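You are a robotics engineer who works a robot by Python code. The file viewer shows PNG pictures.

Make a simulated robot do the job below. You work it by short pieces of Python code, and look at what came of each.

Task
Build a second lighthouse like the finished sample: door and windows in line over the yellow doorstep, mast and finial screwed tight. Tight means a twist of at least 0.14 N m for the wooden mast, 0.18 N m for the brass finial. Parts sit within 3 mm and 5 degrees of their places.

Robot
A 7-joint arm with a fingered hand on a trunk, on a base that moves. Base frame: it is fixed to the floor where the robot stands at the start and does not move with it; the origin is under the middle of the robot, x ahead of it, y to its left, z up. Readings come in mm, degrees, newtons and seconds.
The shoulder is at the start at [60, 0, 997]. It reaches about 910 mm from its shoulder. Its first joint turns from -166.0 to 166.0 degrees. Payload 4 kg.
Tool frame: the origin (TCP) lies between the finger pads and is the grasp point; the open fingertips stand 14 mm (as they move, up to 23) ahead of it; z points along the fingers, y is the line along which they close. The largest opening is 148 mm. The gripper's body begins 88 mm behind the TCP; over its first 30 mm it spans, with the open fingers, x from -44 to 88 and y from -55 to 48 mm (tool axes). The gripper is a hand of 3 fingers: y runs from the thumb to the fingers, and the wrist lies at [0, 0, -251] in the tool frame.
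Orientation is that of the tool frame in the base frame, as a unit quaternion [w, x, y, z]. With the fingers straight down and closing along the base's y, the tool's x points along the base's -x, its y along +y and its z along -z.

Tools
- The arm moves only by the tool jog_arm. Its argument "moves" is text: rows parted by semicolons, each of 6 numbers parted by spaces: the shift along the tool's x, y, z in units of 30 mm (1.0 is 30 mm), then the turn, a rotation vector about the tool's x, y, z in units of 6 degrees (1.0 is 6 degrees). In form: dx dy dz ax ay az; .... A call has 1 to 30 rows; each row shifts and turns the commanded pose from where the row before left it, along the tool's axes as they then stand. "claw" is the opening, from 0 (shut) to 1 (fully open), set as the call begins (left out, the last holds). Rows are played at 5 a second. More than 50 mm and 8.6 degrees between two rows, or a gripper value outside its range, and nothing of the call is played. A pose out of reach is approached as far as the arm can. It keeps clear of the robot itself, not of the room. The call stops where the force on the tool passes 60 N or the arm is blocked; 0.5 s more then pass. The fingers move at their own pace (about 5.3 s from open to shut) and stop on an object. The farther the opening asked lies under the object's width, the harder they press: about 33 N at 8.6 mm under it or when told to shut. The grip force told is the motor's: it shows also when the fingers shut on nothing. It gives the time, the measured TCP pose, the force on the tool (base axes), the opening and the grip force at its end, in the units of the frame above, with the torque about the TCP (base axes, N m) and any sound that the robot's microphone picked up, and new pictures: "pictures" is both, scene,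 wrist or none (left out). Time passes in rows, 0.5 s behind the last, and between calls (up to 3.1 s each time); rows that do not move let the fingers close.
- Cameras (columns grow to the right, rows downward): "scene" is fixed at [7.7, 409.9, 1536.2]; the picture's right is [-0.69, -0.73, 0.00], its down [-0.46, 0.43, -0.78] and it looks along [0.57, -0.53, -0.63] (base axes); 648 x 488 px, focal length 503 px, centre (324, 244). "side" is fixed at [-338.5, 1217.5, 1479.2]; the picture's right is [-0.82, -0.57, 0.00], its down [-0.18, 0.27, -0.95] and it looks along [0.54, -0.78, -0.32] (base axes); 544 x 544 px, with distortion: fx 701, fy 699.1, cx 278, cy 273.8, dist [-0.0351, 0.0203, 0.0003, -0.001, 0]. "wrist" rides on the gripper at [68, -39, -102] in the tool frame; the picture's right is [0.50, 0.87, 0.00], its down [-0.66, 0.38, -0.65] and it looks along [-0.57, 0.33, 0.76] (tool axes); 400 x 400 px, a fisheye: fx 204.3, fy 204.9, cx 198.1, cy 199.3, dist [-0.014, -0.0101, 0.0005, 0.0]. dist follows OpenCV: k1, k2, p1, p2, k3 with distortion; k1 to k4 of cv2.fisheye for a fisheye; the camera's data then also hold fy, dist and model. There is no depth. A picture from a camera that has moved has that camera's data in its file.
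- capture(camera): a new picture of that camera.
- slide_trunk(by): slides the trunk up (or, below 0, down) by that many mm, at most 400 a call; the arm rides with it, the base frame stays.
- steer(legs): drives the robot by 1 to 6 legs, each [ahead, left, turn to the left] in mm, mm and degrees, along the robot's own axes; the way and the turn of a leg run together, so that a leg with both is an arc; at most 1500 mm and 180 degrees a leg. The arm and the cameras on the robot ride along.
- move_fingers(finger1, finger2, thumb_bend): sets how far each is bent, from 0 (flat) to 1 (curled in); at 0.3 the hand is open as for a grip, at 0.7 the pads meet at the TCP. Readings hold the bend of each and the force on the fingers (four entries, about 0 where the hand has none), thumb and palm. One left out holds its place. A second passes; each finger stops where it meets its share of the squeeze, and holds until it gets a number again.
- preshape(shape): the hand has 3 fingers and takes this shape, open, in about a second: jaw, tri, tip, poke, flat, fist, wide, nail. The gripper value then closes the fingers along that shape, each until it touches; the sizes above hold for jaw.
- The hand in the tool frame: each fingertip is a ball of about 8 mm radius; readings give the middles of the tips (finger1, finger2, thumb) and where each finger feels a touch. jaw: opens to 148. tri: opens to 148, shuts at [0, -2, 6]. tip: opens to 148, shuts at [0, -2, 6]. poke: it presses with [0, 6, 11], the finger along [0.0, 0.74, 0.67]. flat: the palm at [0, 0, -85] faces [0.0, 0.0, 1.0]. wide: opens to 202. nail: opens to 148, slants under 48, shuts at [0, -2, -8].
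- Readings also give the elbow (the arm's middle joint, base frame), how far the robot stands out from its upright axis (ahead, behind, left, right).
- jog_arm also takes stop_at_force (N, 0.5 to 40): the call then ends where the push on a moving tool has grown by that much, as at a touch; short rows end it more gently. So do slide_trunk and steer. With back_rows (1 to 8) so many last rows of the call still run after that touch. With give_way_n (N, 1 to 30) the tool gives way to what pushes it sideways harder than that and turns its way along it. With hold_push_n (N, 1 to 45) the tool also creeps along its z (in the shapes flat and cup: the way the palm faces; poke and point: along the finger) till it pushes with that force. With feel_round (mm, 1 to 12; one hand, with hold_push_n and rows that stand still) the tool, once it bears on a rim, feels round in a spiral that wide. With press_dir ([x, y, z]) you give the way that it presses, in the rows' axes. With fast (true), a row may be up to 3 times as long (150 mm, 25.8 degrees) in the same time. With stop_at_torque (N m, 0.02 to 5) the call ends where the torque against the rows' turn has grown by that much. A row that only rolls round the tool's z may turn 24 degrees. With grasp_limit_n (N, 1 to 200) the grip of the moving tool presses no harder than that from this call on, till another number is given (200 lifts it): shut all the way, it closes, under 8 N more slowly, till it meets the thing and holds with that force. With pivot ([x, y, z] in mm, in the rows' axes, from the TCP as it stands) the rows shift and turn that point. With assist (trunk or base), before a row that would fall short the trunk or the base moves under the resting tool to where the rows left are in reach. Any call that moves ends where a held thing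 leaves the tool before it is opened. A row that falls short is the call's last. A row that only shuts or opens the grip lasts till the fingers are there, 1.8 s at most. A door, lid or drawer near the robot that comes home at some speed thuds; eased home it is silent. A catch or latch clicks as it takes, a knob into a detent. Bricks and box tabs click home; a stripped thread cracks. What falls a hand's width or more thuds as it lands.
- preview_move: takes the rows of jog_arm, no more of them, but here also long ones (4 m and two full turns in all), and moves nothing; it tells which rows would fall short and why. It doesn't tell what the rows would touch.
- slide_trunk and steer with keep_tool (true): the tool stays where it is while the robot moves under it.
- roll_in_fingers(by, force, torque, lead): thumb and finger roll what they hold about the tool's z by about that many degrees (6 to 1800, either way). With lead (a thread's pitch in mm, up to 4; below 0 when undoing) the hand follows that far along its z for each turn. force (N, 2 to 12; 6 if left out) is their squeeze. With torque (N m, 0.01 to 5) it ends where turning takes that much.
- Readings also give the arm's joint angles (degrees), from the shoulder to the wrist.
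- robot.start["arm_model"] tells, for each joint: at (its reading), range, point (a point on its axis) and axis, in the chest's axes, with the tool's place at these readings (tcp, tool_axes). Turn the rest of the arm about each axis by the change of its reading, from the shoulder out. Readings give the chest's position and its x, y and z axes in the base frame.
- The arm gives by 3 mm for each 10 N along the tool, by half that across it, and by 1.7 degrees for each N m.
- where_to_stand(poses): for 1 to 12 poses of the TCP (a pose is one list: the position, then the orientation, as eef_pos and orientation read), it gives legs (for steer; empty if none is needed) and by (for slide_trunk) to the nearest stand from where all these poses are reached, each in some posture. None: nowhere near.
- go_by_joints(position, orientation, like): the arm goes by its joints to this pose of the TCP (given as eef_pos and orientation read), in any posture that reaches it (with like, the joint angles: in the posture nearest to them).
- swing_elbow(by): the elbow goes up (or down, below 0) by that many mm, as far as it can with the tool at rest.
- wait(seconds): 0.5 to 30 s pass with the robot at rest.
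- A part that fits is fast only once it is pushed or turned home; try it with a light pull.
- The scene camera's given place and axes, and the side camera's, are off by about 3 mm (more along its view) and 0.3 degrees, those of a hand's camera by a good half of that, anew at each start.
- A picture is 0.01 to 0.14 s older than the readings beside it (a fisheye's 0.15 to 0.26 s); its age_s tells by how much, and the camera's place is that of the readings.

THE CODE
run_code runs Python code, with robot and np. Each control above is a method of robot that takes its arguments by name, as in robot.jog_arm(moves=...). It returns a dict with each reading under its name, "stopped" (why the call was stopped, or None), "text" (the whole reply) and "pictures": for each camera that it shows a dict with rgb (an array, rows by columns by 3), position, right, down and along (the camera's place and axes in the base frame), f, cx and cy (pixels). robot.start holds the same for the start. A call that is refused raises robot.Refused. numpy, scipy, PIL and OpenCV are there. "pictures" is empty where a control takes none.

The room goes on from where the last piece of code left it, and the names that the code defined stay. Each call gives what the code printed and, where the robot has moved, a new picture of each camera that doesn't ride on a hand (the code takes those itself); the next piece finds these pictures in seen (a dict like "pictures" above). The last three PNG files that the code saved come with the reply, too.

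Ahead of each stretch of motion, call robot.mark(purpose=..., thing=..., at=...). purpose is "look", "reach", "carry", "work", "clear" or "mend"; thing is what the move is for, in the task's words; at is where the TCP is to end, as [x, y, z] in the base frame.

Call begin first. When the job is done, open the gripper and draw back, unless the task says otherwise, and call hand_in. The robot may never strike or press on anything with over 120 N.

Request:
begin()

```text
The code runs in /workdir/runs/start0.
time_s: 0.0
eef_pos: [161.7, -279.7, 1027.7]
orientation: [0.001, 0.0, 1.0, 0.0]
ft_force: [-0.1, -0.4, -0.1]
torque: [0.01, 0.0, 0.04]
opening: 147.9
finger_force: 0.0
shape: jaw
bend: [0.3, 0.3, 0.3]
finger forces: [0.1, 0.0, 0.1, 0.0, 0.1, 0.0]
fingertips: [[71.1, 41.4, 6.2], [-71.4, 40.6, 6.9], [0.1, -81.8, 6.3]]
joint angles: [-1.8, -22.4, -55.6, 116.7, -18.8, 77.1, -137.3]
elbow: [-48.2, -32.3, 1316.6]
trunk travel left (down, up): [-432.0, 158.0]
robot x, y, heading: [0.2, 3.0, 0.4]
stands out: [261.0, 285.0, 304.0, 370.0]
chest position: [-0.4, -0.2, 996.9]
chest axes: [[1.0, 0.0, 0.0001], [0.0, 1.0, 0.0], [-0.0001, 0.0, 1.0]]
at 0 s; pictures: scene, side
```

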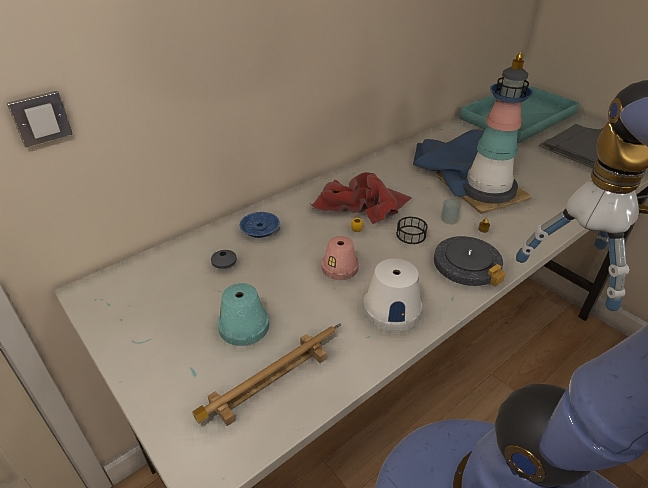

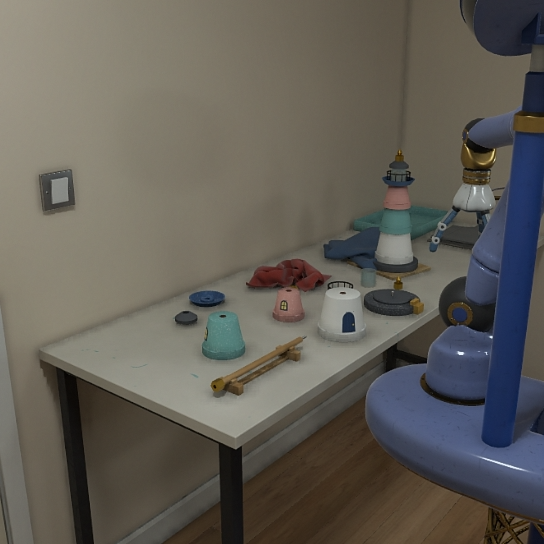

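```python
import cv2, json
from PIL import Image
s=robot.start
for k,v in s.items():
    if k not in('pictures','text'): print(k,v)
for c,p in s['pictures'].items():
    print(c,{k:v for k,v in p.items() if k!='rgb'})
def crop(p,box,z,name):
    im=Image.fromarray(p['rgb'] if isinstance(p,dict) else p).crop(box)
    im=im.resize((im.width*z,im.height*z),Image.BICUBIC); im.save(name)
P=s['pictures']
crop(P['scene'],(400,40,560,300),5,'a.png')
crop(P['scene'],(180,190,440,440),5,'b.png')
crop(P['side'],(160,140,450,410),4,'c.png')
```

```text
stopped None
time_s 0.0
eef_pos [161.7, -279.7, 1027.7]
orientation [0.001, 0.0, 1.0, 0.0]
ft_force [-0.1, -0.4, -0.1]
torque [0.01, 0.0, 0.04]
opening 147.9
finger_force 0.0
shape jaw
bend [0.3, 0.3, 0.3]
finger forces [0.1, 0.0, 0.1, 0.0, 0.1, 0.0]
fingertips [[71.1, 41.4, 6.2], [-71.4, 40.6, 6.9], [0.1, -81.8, 6.3]]
joint angles [-1.8, -22.4, -55.6, 116.7, -18.8, 77.1, -137.3]
elbow [-48.2, -32.3, 1316.6]
trunk travel left (down, up) [-432.0, 158.0]
robot x, y, heading [0.2, 3.0, 0.4]
stands out [261.0, 285.0, 304.0, 370.0]
chest position [-0.4, -0.2, 996.9]
chest axes [[1.0, 0.0, 0.0001], [0.0, 1.0, 0.0], [-0.0001, 0.0, 1.0]]
arm_model {'at': [-1.77, -22.4, -55.56, 116.69, -18.8, 77.13, -137.33], 'range': [[-164.0, 164.0], [-84.0, 118.0], [-147.0, 147.0], [2.0, 147.0], [-164.0, 164.0], [-115.0, 115.0], [-172.0, 172.0]], 'point': [[60.0, 0.0, -161.7], [60.1, 0.0, 0.2], [21.6, -1.2, 93.6], [-48.1, -33.5, 319.3], [16.8, -121.3, 329.9], [162.1, -278.9, 280.9], [162.1, -278.9, 210.9]], 'axis': [[-0.0001, 0.0, -1.0], [-0.0308, 0.9995, 0.0], [-0.3808, -0.0118, 0.9246], [0.7447, 0.5888, 0.3142], [0.6607, -0.7168, -0.2228], [0.7353, 0.6778, 0.0], [0.0, 0.0, -1.0]], 'slides': [False, False, False, False, False, False, False], 'tcp': [162.2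, -278.9, 30.2], 'tool_axes': [[-1.0, 0.0, 0.0], [0.0, 1.0, 0.0], [0.0, 0.0, -1.0]]}
scene {'position': array([   7.7,  409.9, 1536.2]), 'right': array([-0.6858, -0.7278,  0.    ]), 'down': array([-0.4565,  0.4302, -0.7788]), 'along': array([ 0.5668, -0.5341, -0.6272]), 'f': 502.8, 'cx': 324.0, 'cy': 244.0, 'age_s': 0.06}
wrist {'position': array([  94.2, -318.1, 1131. ]), 'right': array([-5.018e-01,  8.650e-01, -4.000e-04]), 'down': array([0.6538, 0.3796, 0.6545]), 'along': array([ 0.5664,  0.3282, -0.7561]), 'f': 204.3, 'cx': 198.1, 'cy': 199.3, 'fy': 204.9, 'dist': array([-0.014 , -0.0101,  0.0005,  0.    ]), 'model': 'fisheye', 'age_s': 0.229}
side {'position': array([-338.5, 1217.5, 1479.2]), 'right': array([-0.8243, -0.5662,  0.    ]), 'down': array([-0.1833,  0.2669, -0.9461]), 'along': array([ 0.5357, -0.7799, -0.3238]), 'f': 701.0, 'cx': 278.0, 'cy': 273.8, 'fy': 699.1, 'dist': array([-0.0351,  0.0203,  0.0003, -0.001 ,  0.    ]), 'model': 'radial', 'age_s': 0.117}
at 0 s; pictures: a.png, b.png, c.png
```

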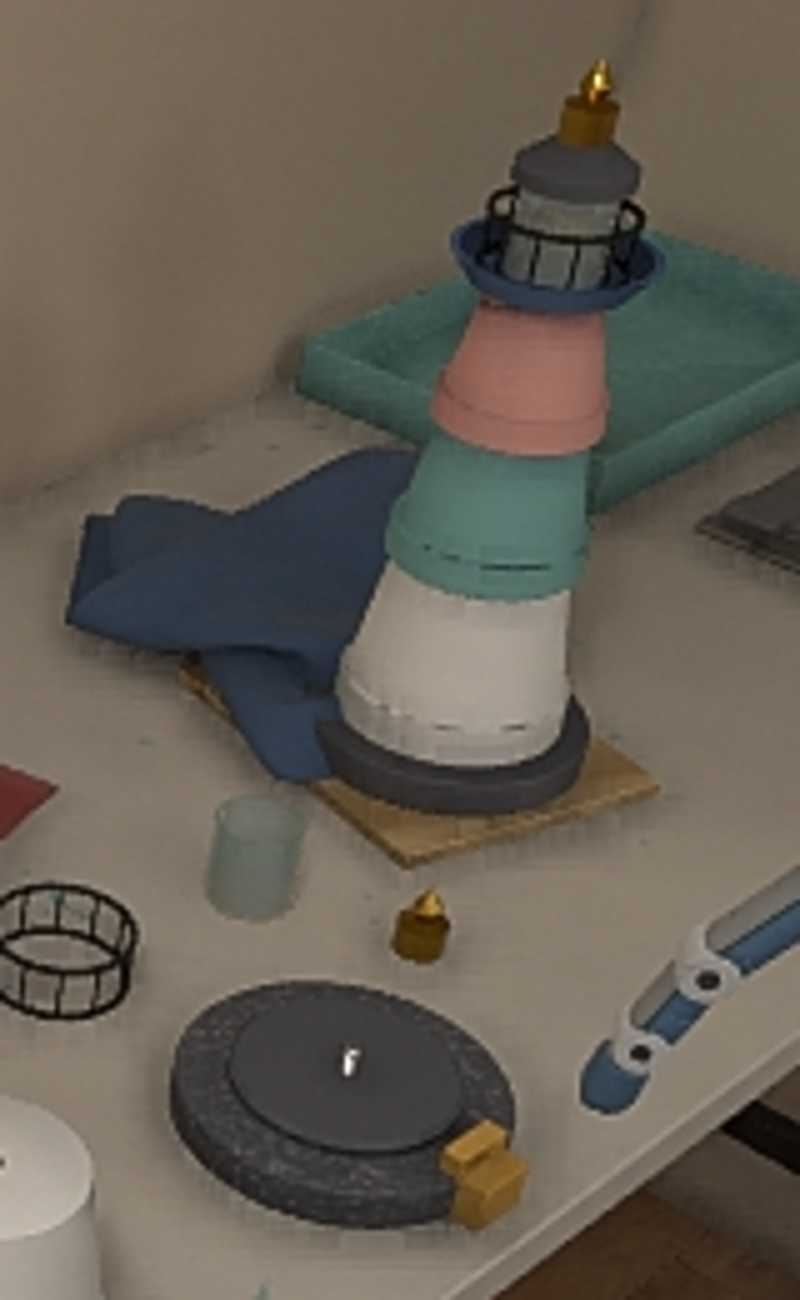

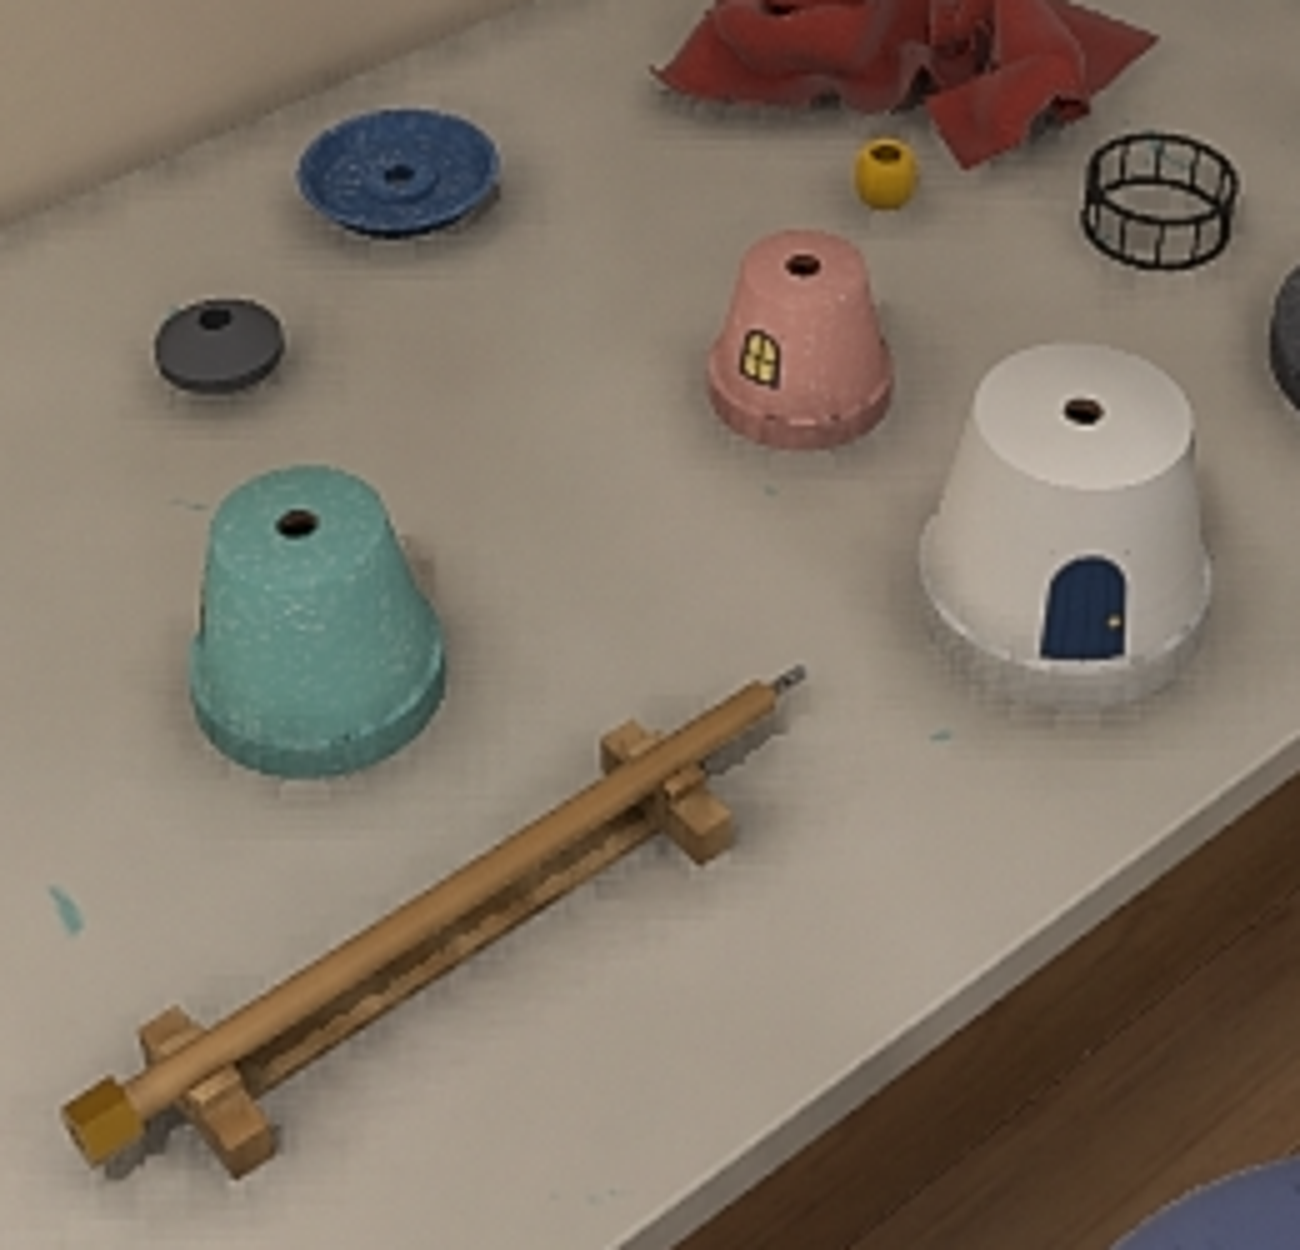

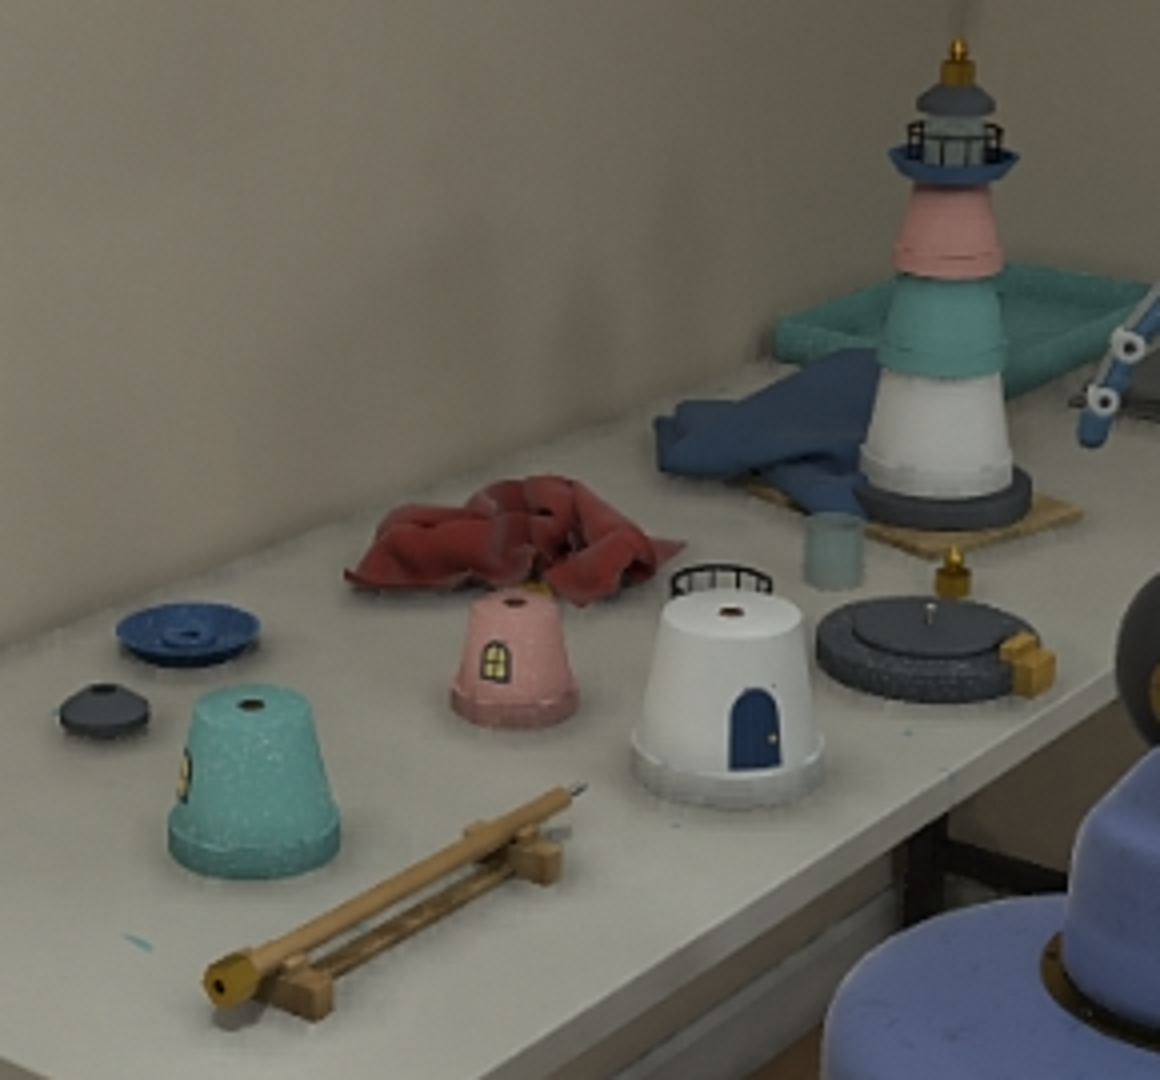

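```python
def avg(cam,n=8):
    ims=[];
    for i in range(n):
        r=robot.capture(camera=cam); p=r['pictures'][cam]; ims.append(p['rgb'].astype(float))
    p=dict(p); p['rgb']=np.clip(np.mean(ims,0)+.5,0,255).astype(np.uint8); p['sd']=np.std(ims,0).mean(); p['t']=r.get('time_s')
    return p
S0=avg('scene');D0=avg('side');W0=avg('wrist')
print(S0['sd'],D0['sd'],W0['sd'],W0['t'])
crop(S0,(480,45,545,125),14,'a.png')
crop(D0,(370,140,430,215),14,'b.png')
crop(W0,(0,0,400,400),3,'c.png')
```

```text
0.6907591667124149 0.6904628018250693 2.6608661915343244 None
at 0 s; pictures: a.png, b.png, c.png
```

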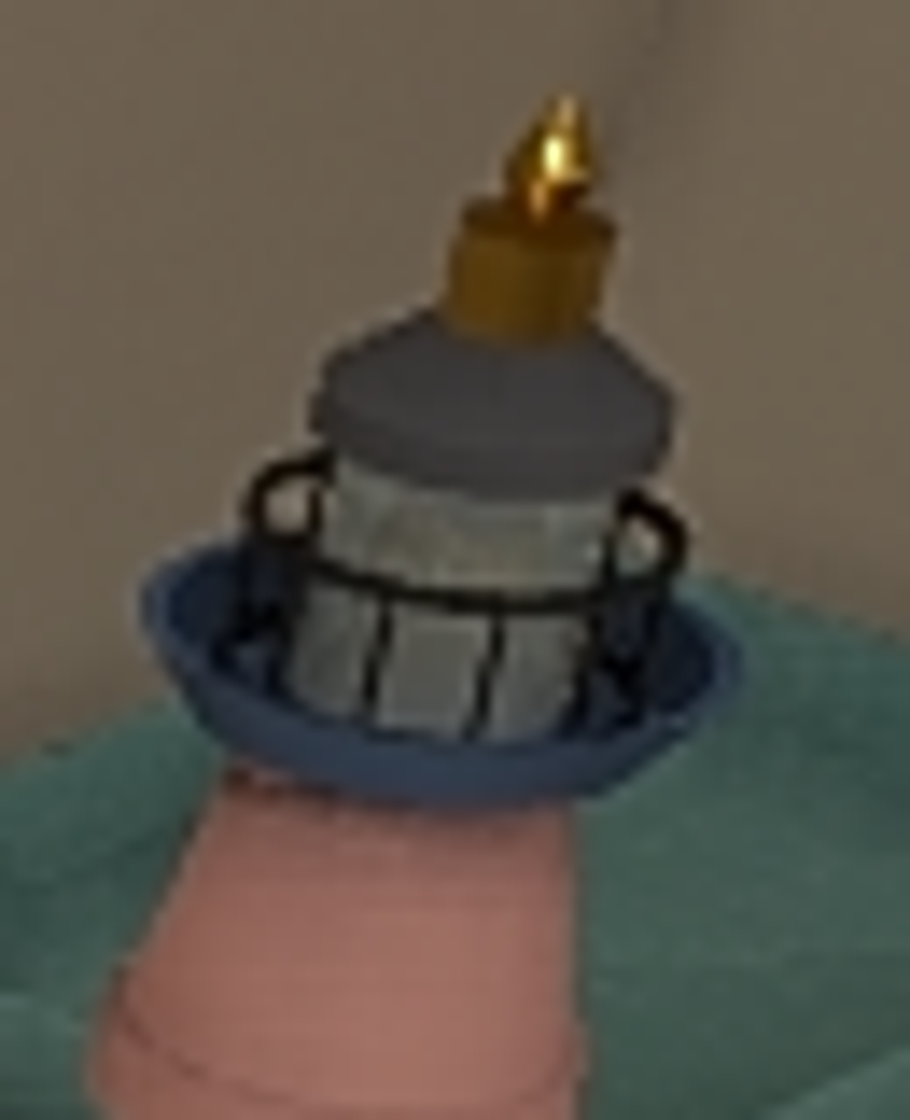

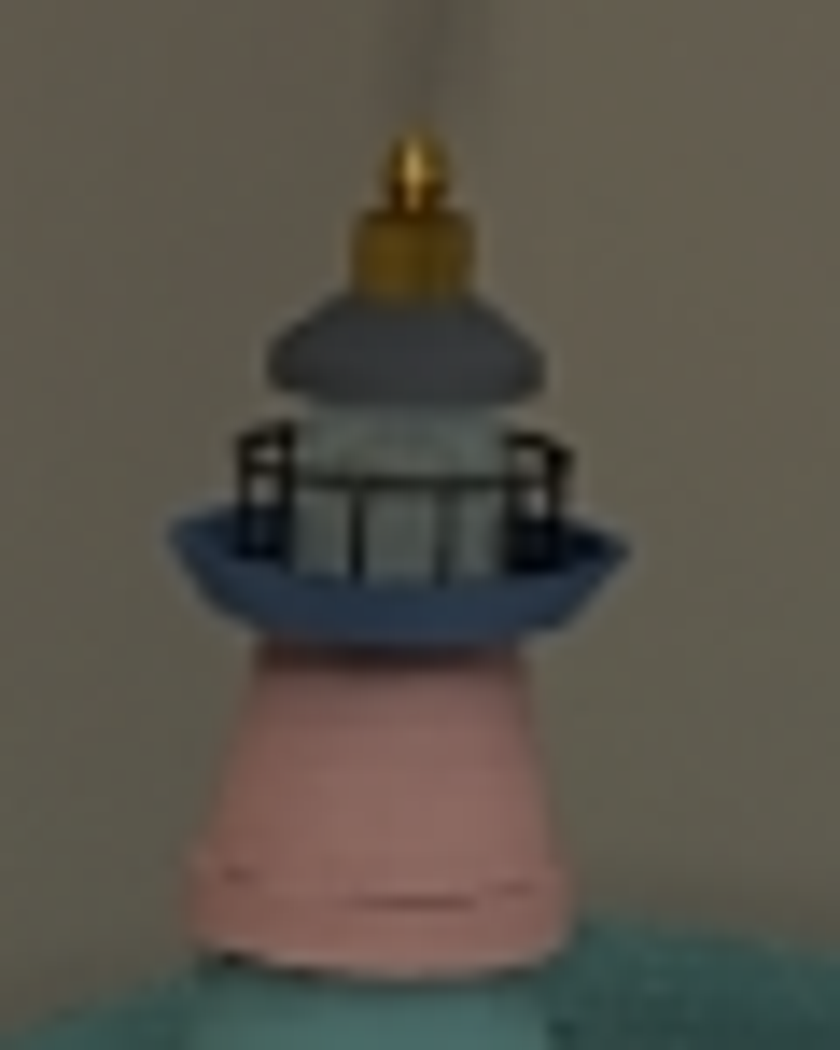

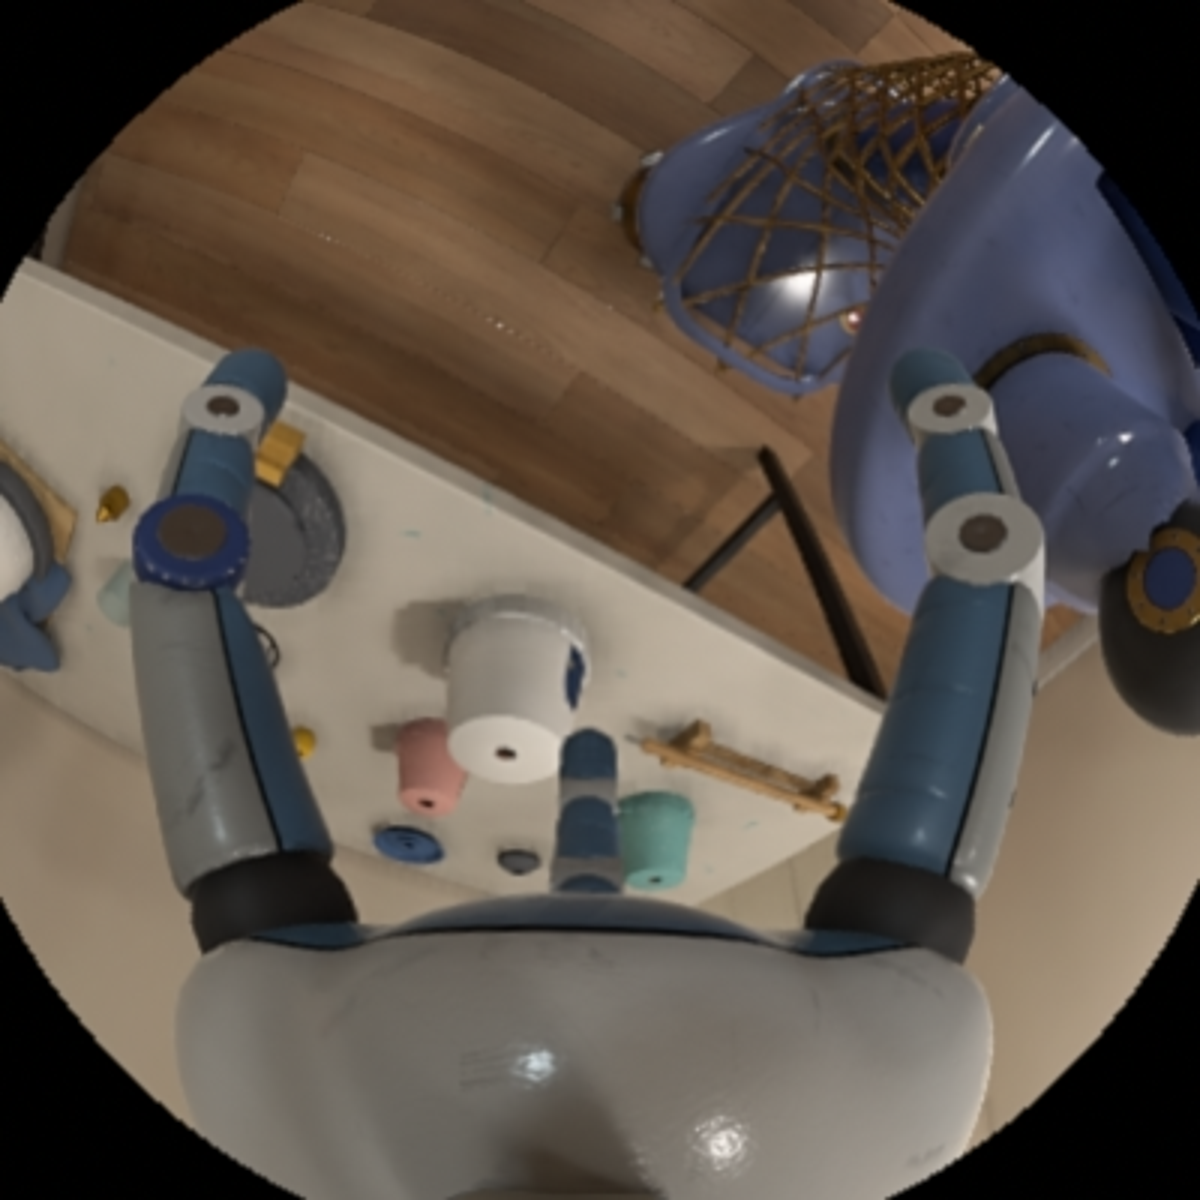

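```python
from scipy.spatial.transform import Rotation as Rot
from scipy.optimize import least_squares
from PIL import ImageDraw
np.set_printoptions(precision=2,suppress=True,linewidth=150)
def camR(p): 
    R=np.array([p['right'],p['down'],p['along']],float)
    u,_,vt=np.linalg.svd(R); return u@vt
def proj(p,X):
    X=np.atleast_2d(np.asarray(X,float)); c=(X-p['position'])@camR(p).T
    fx=p['f'];fy=p.get('fy',fx); m=p.get('model')
    if m=='fisheye':
        r=np.hypot(c[:,0],c[:,1]); th=np.arctan2(r,c[:,2]); k=p['dist']
        td=th*(1+k[0]*th**2+k[1]*th**4+k[2]*th**6+k[3]*th**8)
        x=td*c[:,0]/np.maximum(r,1e-9); y=td*c[:,1]/np.maximum(r,1e-9)
    else:
        x=c[:,0]/c[:,2]; y=c[:,1]/c[:,2]
        if m=='radial':
            k1,k2,p1,p2,k3=p['dist']; r2=x*x+y*y; g=1+k1*r2+k2*r2**2+k3*r2**3
            x,y=x*g+2*p1*x*y+p2*(r2+2*x*x), y*g+p1*(r2+2*y*y)+2*p2*x*y
    return np.stack([fx*x+p['cx'],fy*y+p['cy']],1)
def ray(p,uv):
    fx=p['f'];fy=p.get('fy',fx); m=p.get('model')
    x=(uv[0]-p['cx'])/fx; y=(uv[1]-p['cy'])/fy
    if m=='fisheye':
        td=np.hypot(x,y); th=td;k=p['dist']
        for i in range(20): th=td/(1+k[0]*th**2+k[1]*th**4+k[2]*th**6+k[3]*th**8)
        d=np.array([np.sin(th)*x/max(td,1e-9),np.sin(th)*y/max(td,1e-9),np.cos(th)])
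    else:
        if m=='radial':
            k1,k2,p1,p2,k3=p['dist']; x0,y0=x,y
            for i in range(20):
                r2=x*x+y*y; g=1+k1*r2+k2*r2**2+k3*r2**3
                x,y=(x0-2*p1*x*y-p2*(r2+2*x*x))/g,(y0-p1*(r2+2*y*y)-2*p2*x*y)/g
        d=np.array([x,y,1.]); d/=np.linalg.norm(d)
    return np.array(p['position'],float),camR(p).T@d
def tri(obs):
    A=np.zeros((3,3));b=np.zeros(3)
    for p,uv in obs:
        o,d=ray(p,uv); M=np.eye(3)-np.outer(d,d); A+=M;b+=M@o
    X=np.linalg.solve(A,b)
    return X,[ (proj(p,X)[0]-uv).round(1) for p,uv in obs]
def onz(p,uv,z):
    o,d=ray(p,uv); return o+d*(z-o[2])/d[2]
def zoom(p,box,z,pts=None,lines=None,grid=10,gain=1.0):
    # pixel coords: integer = pixel centre
    a=np.clip(p['rgb'].astype(float)*gain,0,255).astype(np.uint8)
    im=Image.fromarray(a).crop(box); im=im.resize((im.width*z,im.height*z),Image.BICUBIC)
    d=ImageDraw.Draw(im); f=lambda u,v:((u-box[0]+.5)*z,(v-box[1]+.5)*z)
    if grid:
        for u in range((box[0]//grid+1)*grid,box[2],grid):
            x,_=f(u,0); d.line([x,0,x,6],fill='yellow'); d.text((x-8,6),str(u),fill='yellow')
            for v in range((box[1]//grid+1)*grid,box[3],grid):
                x,y=f(u,v); d.point([(x,y),(x+1,y),(x-1,y),(x,y+1),(x,y-1)],fill='cyan')
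        for v in range((box[1]//grid+1)*grid,box[3],grid):
            _,y=f(0,v); d.line([0,y,6,y],fill='yellow'); d.text((8,y-5),str(v),fill='yellow')
    if pts is not None:
        for u,v in pts:
            x,y=f(u,v); d.line([x-4,y,x+4,y],fill='red'); d.line([x,y-4,x,y+4],fill='red')
    for L in (lines or []):
        d.line([f(u,v) for u,v in L],fill='red',width=1)
    return im
def tile(ims,name,cols=None):
    cols=cols or len(ims); w=max(i.width for i in ims);h=max(i.height for i in ims)
    rows=(len(ims)+cols-1)//cols; o=Image.new('RGB',(w*cols,h*rows))
    for k,i in enumerate(ims): o.paste(i,(k%cols*w,k//cols*h))
    o.save(name)
tile([zoom(S0,(425,190,515,295),8,gain=1.3),zoom(S0,(315,210,435,340),7,gain=1.3)],'a.png')
tile([zoom(D0,(350,260,430,325),9,gain=1.4),zoom(D0,(265,275,375,345),8,gain=1.4)],'b.png')
tile([zoom(W0,(20,130,170,300),6),zoom(W0,(150,190,300,310),6)],'c.png')
```

```text
at 0 s; pictures: a.png, b.png, c.png
```

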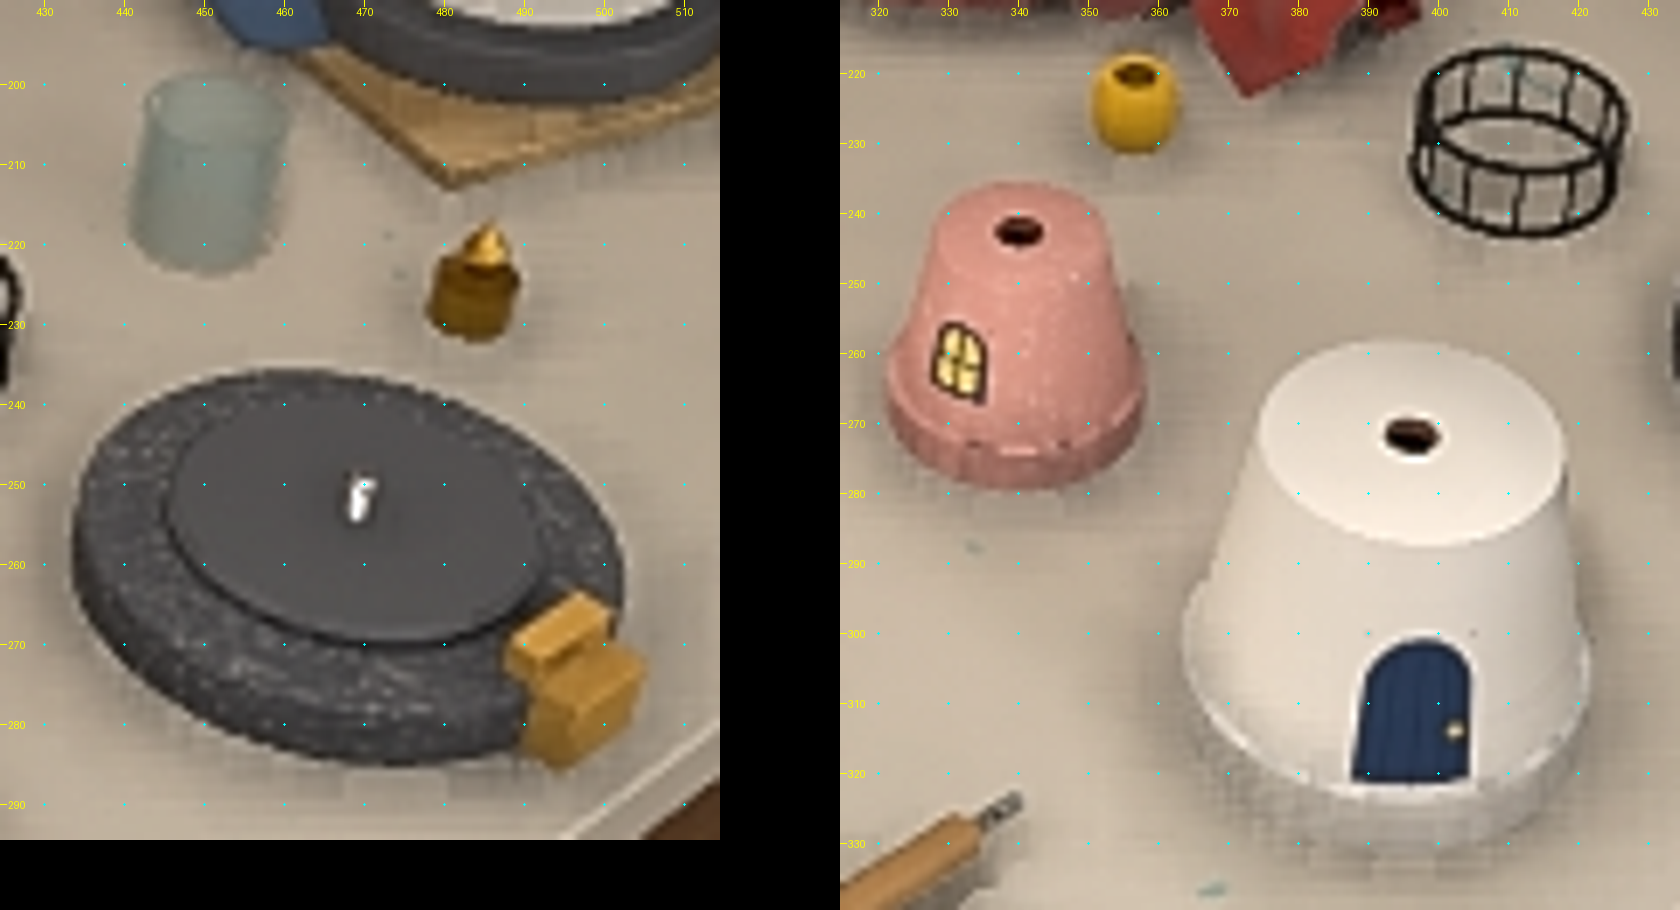

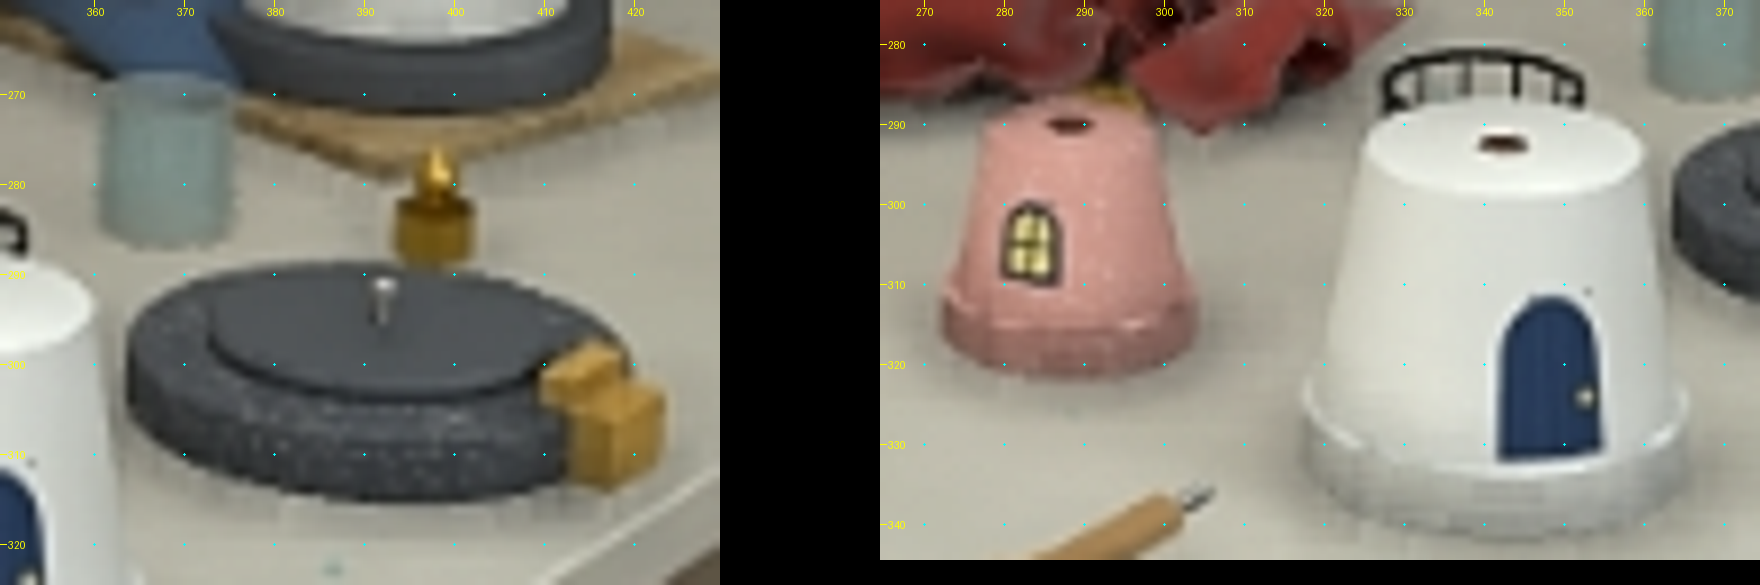

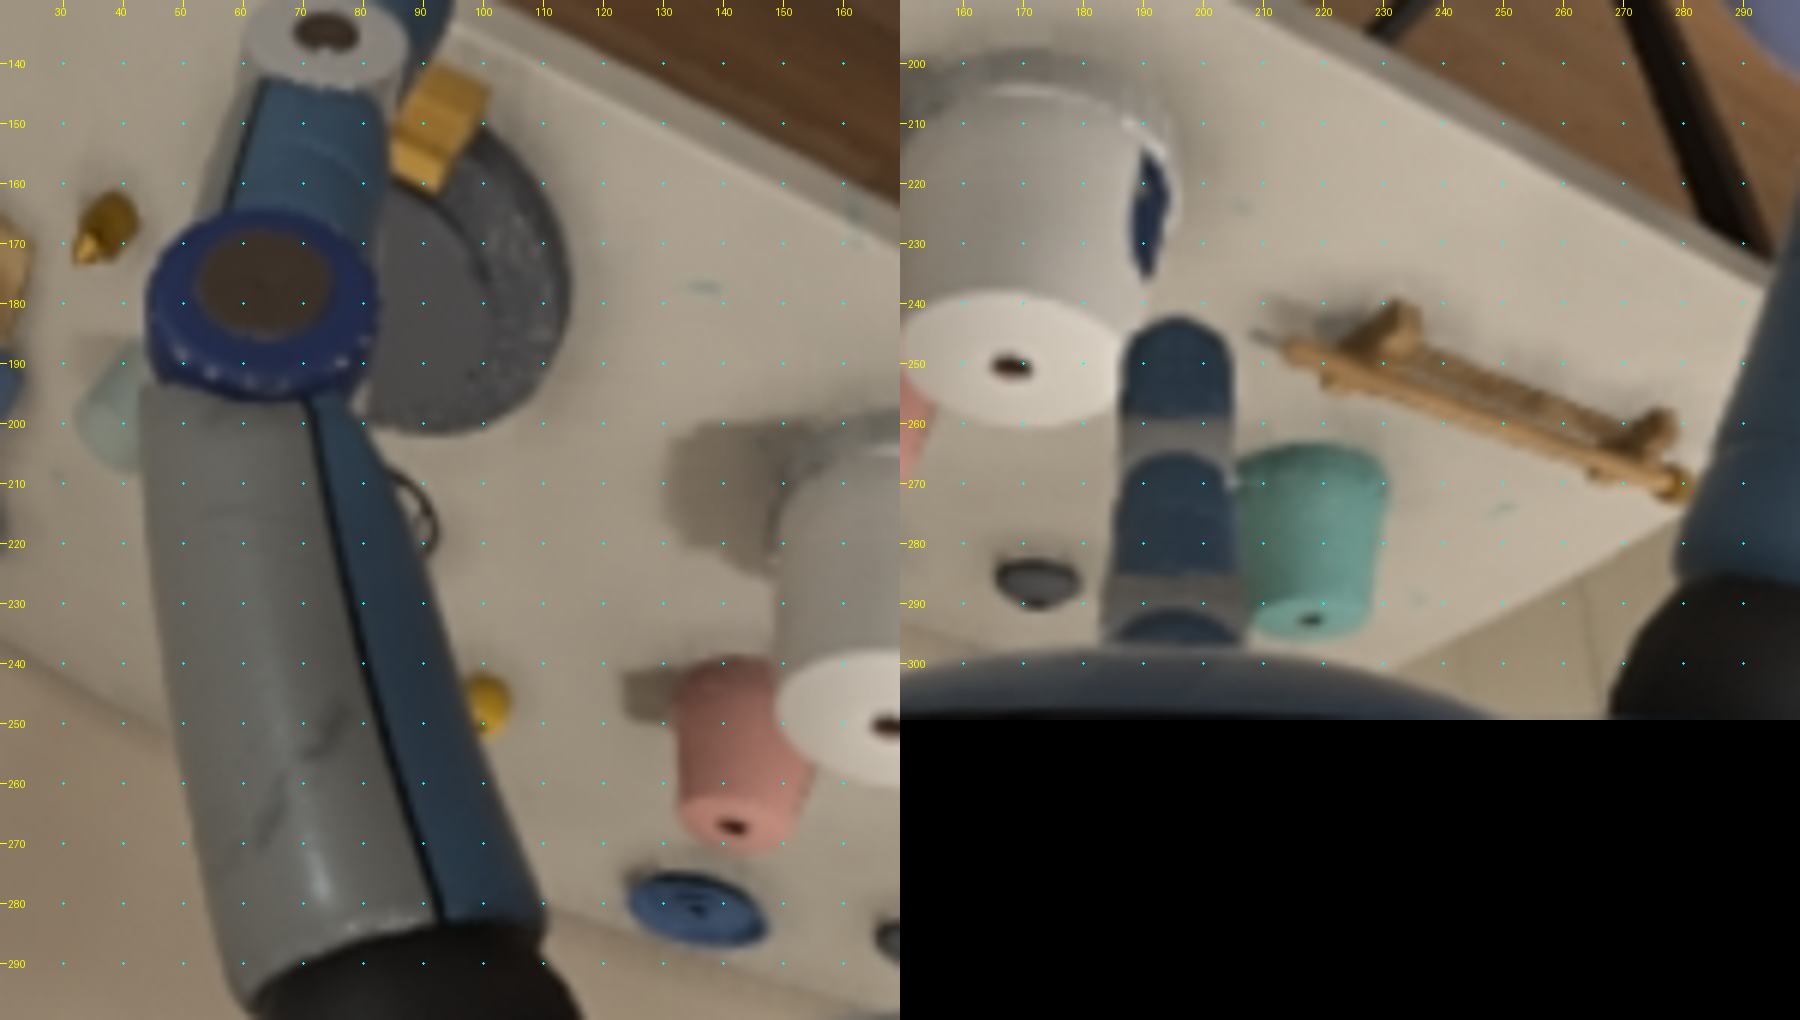

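```python
tile([zoom(S0,(185,310,350,435),8,gain=1.3)],'a.png')
tile([zoom(D0,(165,280,315,405),9,gain=1.4)],'b.png')
tile([zoom(S0,(200,205,290,350),8,gain=1.3)],'c.png')
```

```text
at 0 s; pictures: a.png, b.png, c.png
```

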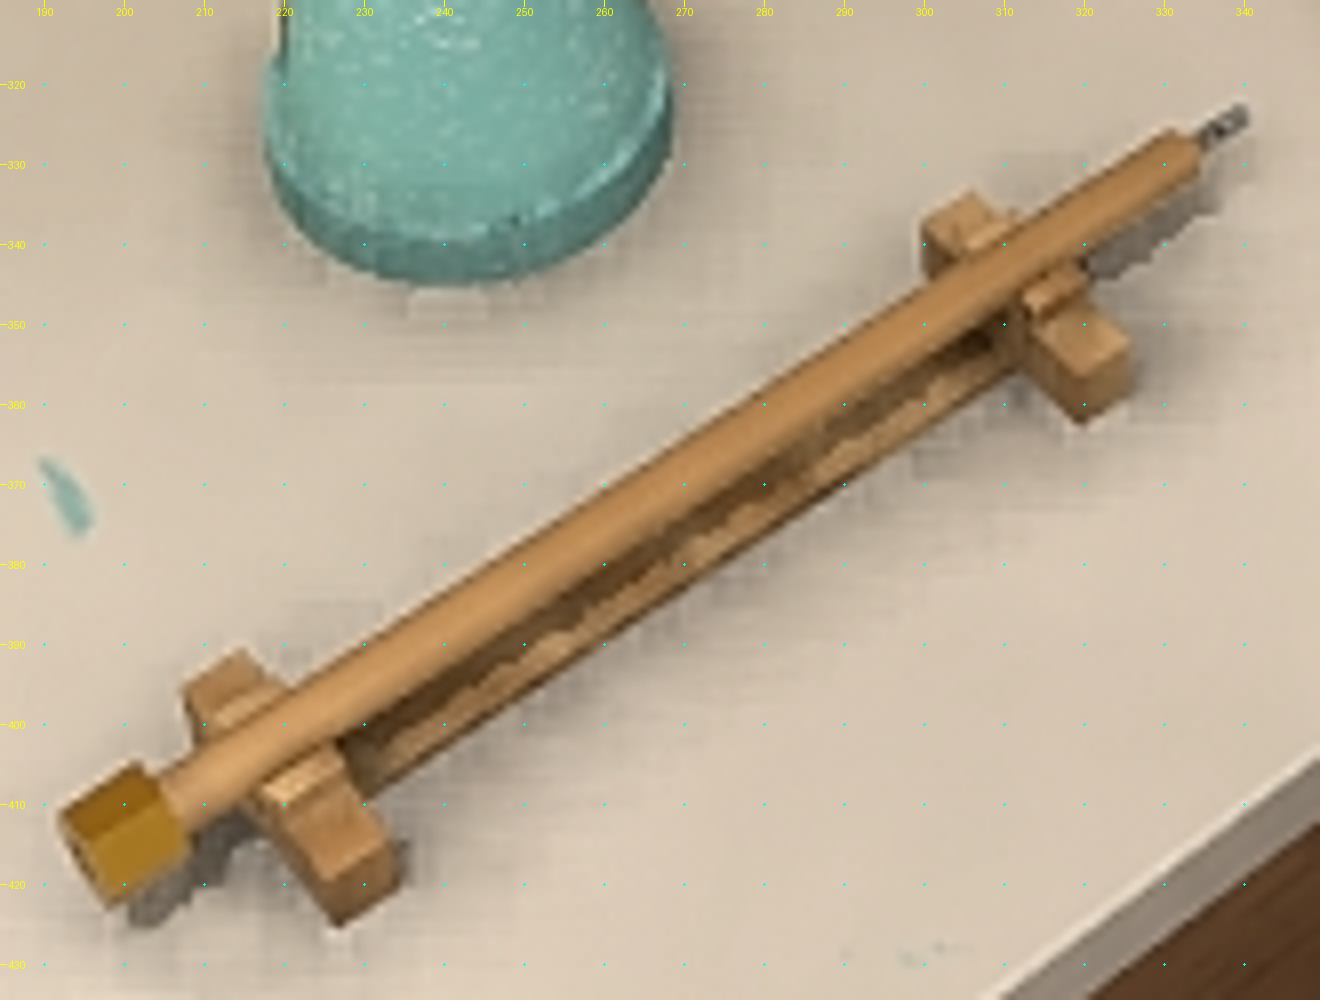

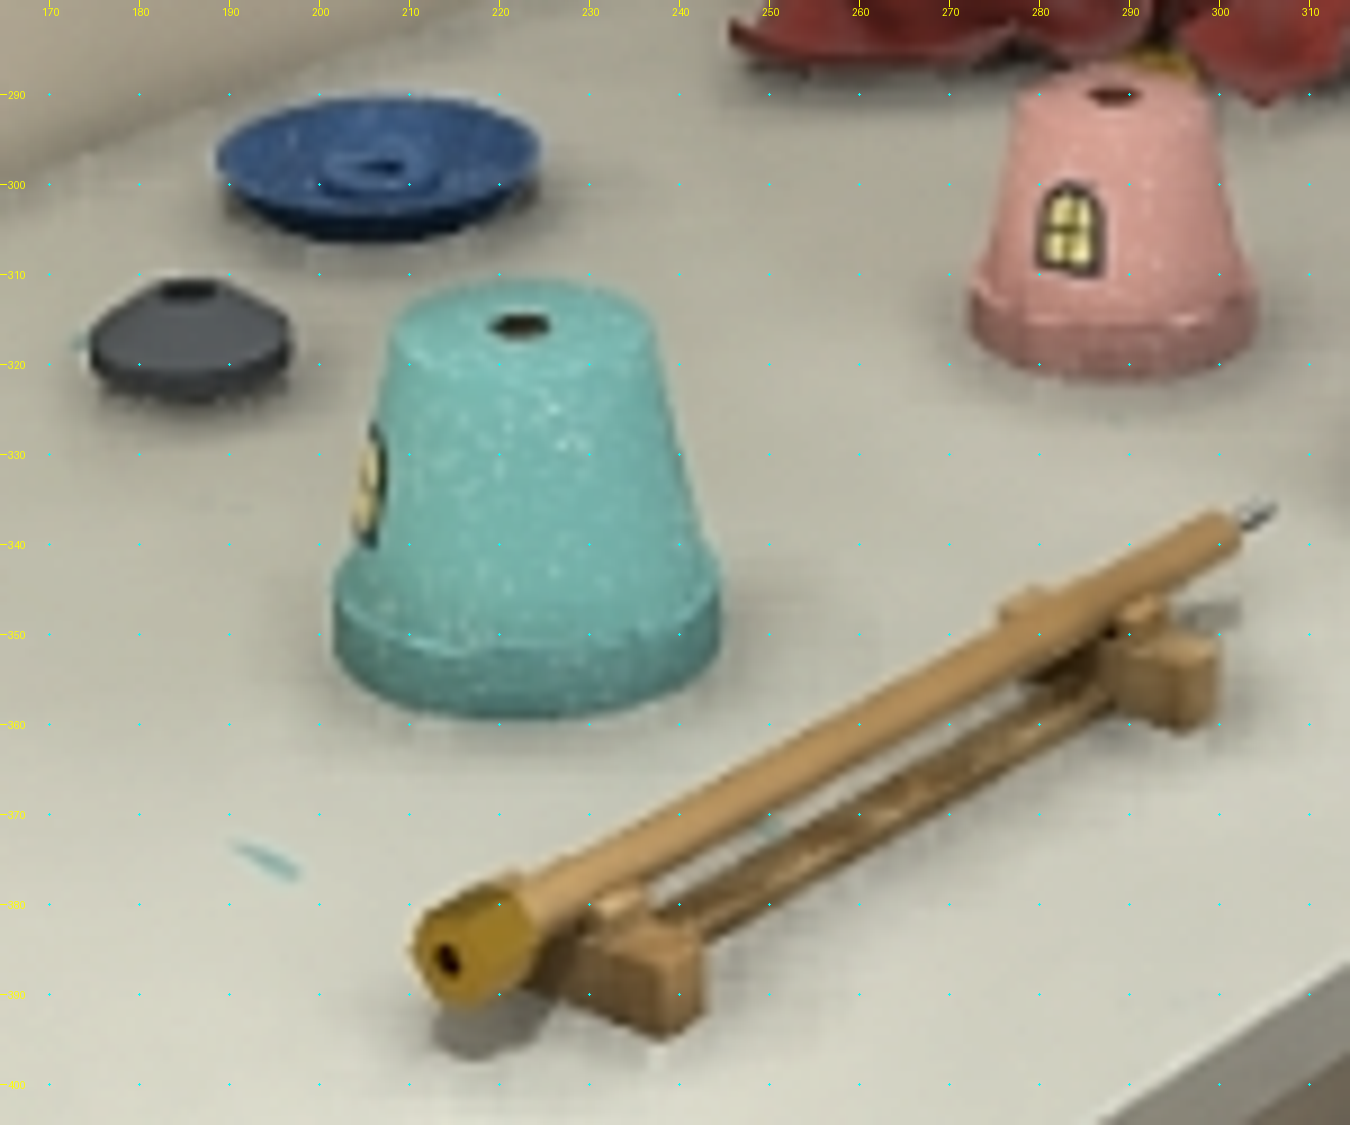

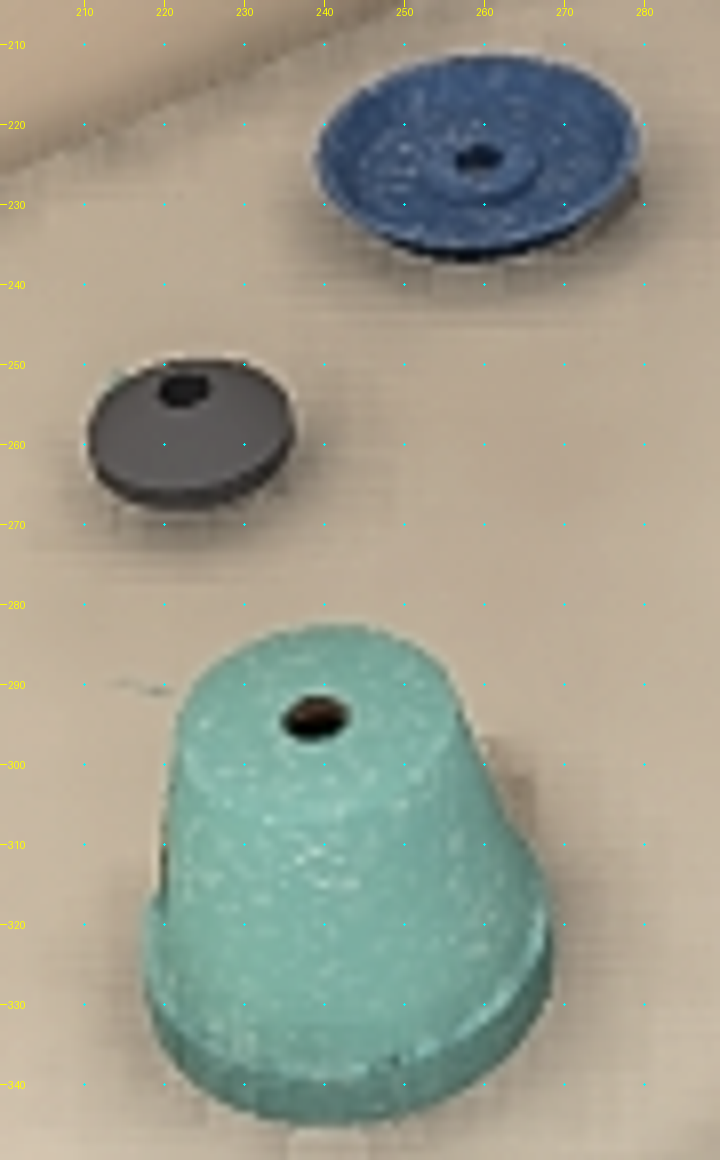

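```python
F={
'white':dict(S=(396.1,271.8),D=(342.3,292.4),W=(168,250.5)),
'pink':dict(S=(340.1,242.6),D=(288.3,290.1),W=(141.7,267.2)),
'teal':dict(S=(238.8,294.2),D=(222.3,315.7),W=(217.9,292.8)),
'saucer':dict(S=(259.2,224.2),D=(206.6,297.9)),
'roof':dict(S=(222.4,253.2),D=(185.5,311.6)),
'stud':dict(S=(469.9,249.9),D=(392.2,291.2)),
'fintip':dict(S=(485.7,217.0),D=(398.1,275.6),W=(32.4,173.4)),
'masttip':dict(S=(340,323.9),D=(305.6,335.9),W=(207.8,244.8)),
'mastwood':dict(S=(333,328.3),D=(300.8,338.4),W=(213.5,247.5)),
'nut':dict(S=(194.8,417.1),D=(214.3,386.1)),
'spot1':dict(S=(367.6,336.7),D=(328.4,346),W=(206.3,224)),
'spot2':dict(S=(192.9,371.9),D=(194.2,375.2),W=(249.7,274.4)),
'spot3':dict(D=(386.5,322.7),W=(136.8,177.2)),
'knob':dict(S=(402.3,313.9),D=(352.7,324.1)),
'stepA':dict(S=(496.3,278.3),D=(417,306.5),W=(98.0,150)),
'rack1':dict(S=(226.7,425.4),D=(238,395.1)),
'rack2':dict(S=(319.8,362.5),D=(296,361.1)),
'pinkwin':dict(S=(331.5,261.5),D=(283.4,304.9)),
'board':dict(S=(481,213),D=(392.5,279.8)),
}
C={'S':S0,'D':D0,'W':W0}
for k,o in F.items():
    X,e=tri([(C[c],np.array(uv)) for c,uv in o.items()]); print(k,X,e)
```

```text
white [ 440.27 -192.16  881.27] [array([ 0.7, -0.2]), array([-0.3,  0.5]), array([0. , 0.4])]
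pink [ 607.58 -205.68  848.38] [array([0.6, 0. ]), array([-0.3,  0.4]), array([-0.1,  0.4])]
teal [614.05  58.48 864.22] [array([0.7, 0.1]), array([-0.3,  0.5]), array([-0. ,  0.5])]
saucer [ 848.96 -162.11  789.84] [array([0.2, 0.2]), array([-0.2, -0.1])]
roof [799.8  -21.2  806.87] [array([0.1, 0.1]), array([-0.1, -0.1])]
stud [ 414.03 -422.29  821.05] [array([0.5, 0.1]), array([-0.4, -0. ])]
fintip [ 463.81 -566.99  813.53] [array([0.6, 0.3]), array([-0.2,  0.4]), array([-0.3,  0.7])]
masttip [468.59 -70.26 802.3 ] [array([ 1.2, -0.4]), array([-0.6,  0.7]), array([0.2, 0.4])]
mastwood [469.51 -51.22 803.35] [array([ 0.8, -0.4]), array([-0.5,  0.4]), array([0.2, 0.2])]
nut [484.81 247.37 805.82] [array([0.4, 0.2]), array([-0.3, -0.2])]
spot1 [ 423.93 -102.43  775.91] [array([ 1. , -0.1]), array([-0.4,  0.5]), array([0. , 0.5])]
spot2 [587.1  192.45 775.68] [array([ 0.7, -0.1]), array([-0.2,  0.6]), array([0. , 0.4])]
spot3 [ 372.38 -310.97  776.64] [array([0.1, 0.1]), array([-0.1,  0.2])]
knob [ 392.59 -161.95  820.73] [array([0.4, 0.2]), array([-0.4, -0.1])]
stepA [ 332.37 -406.85  799.19] [array([0.4, 0.3]), array([-0.1,  0.1]), array([-0.2,  0.5])]
rack1 [452.95 211.16 778.79] [array([0.4, 0.2]), array([-0.3, -0.1])]
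rack2 [441.45  11.11 778.63] [array([0.3, 0.2]), array([-0.3, -0.1])]
pinkwin [ 596.6  -167.74  823.05] [array([0.1, 0.1]), array([-0.1, -0.1])]
board [ 506.19 -622.4   777.38] [array([0.2, 0. ]), array([-0.1, -0. ])]
at 0 s; pictures: none, as the robot has not moved
```

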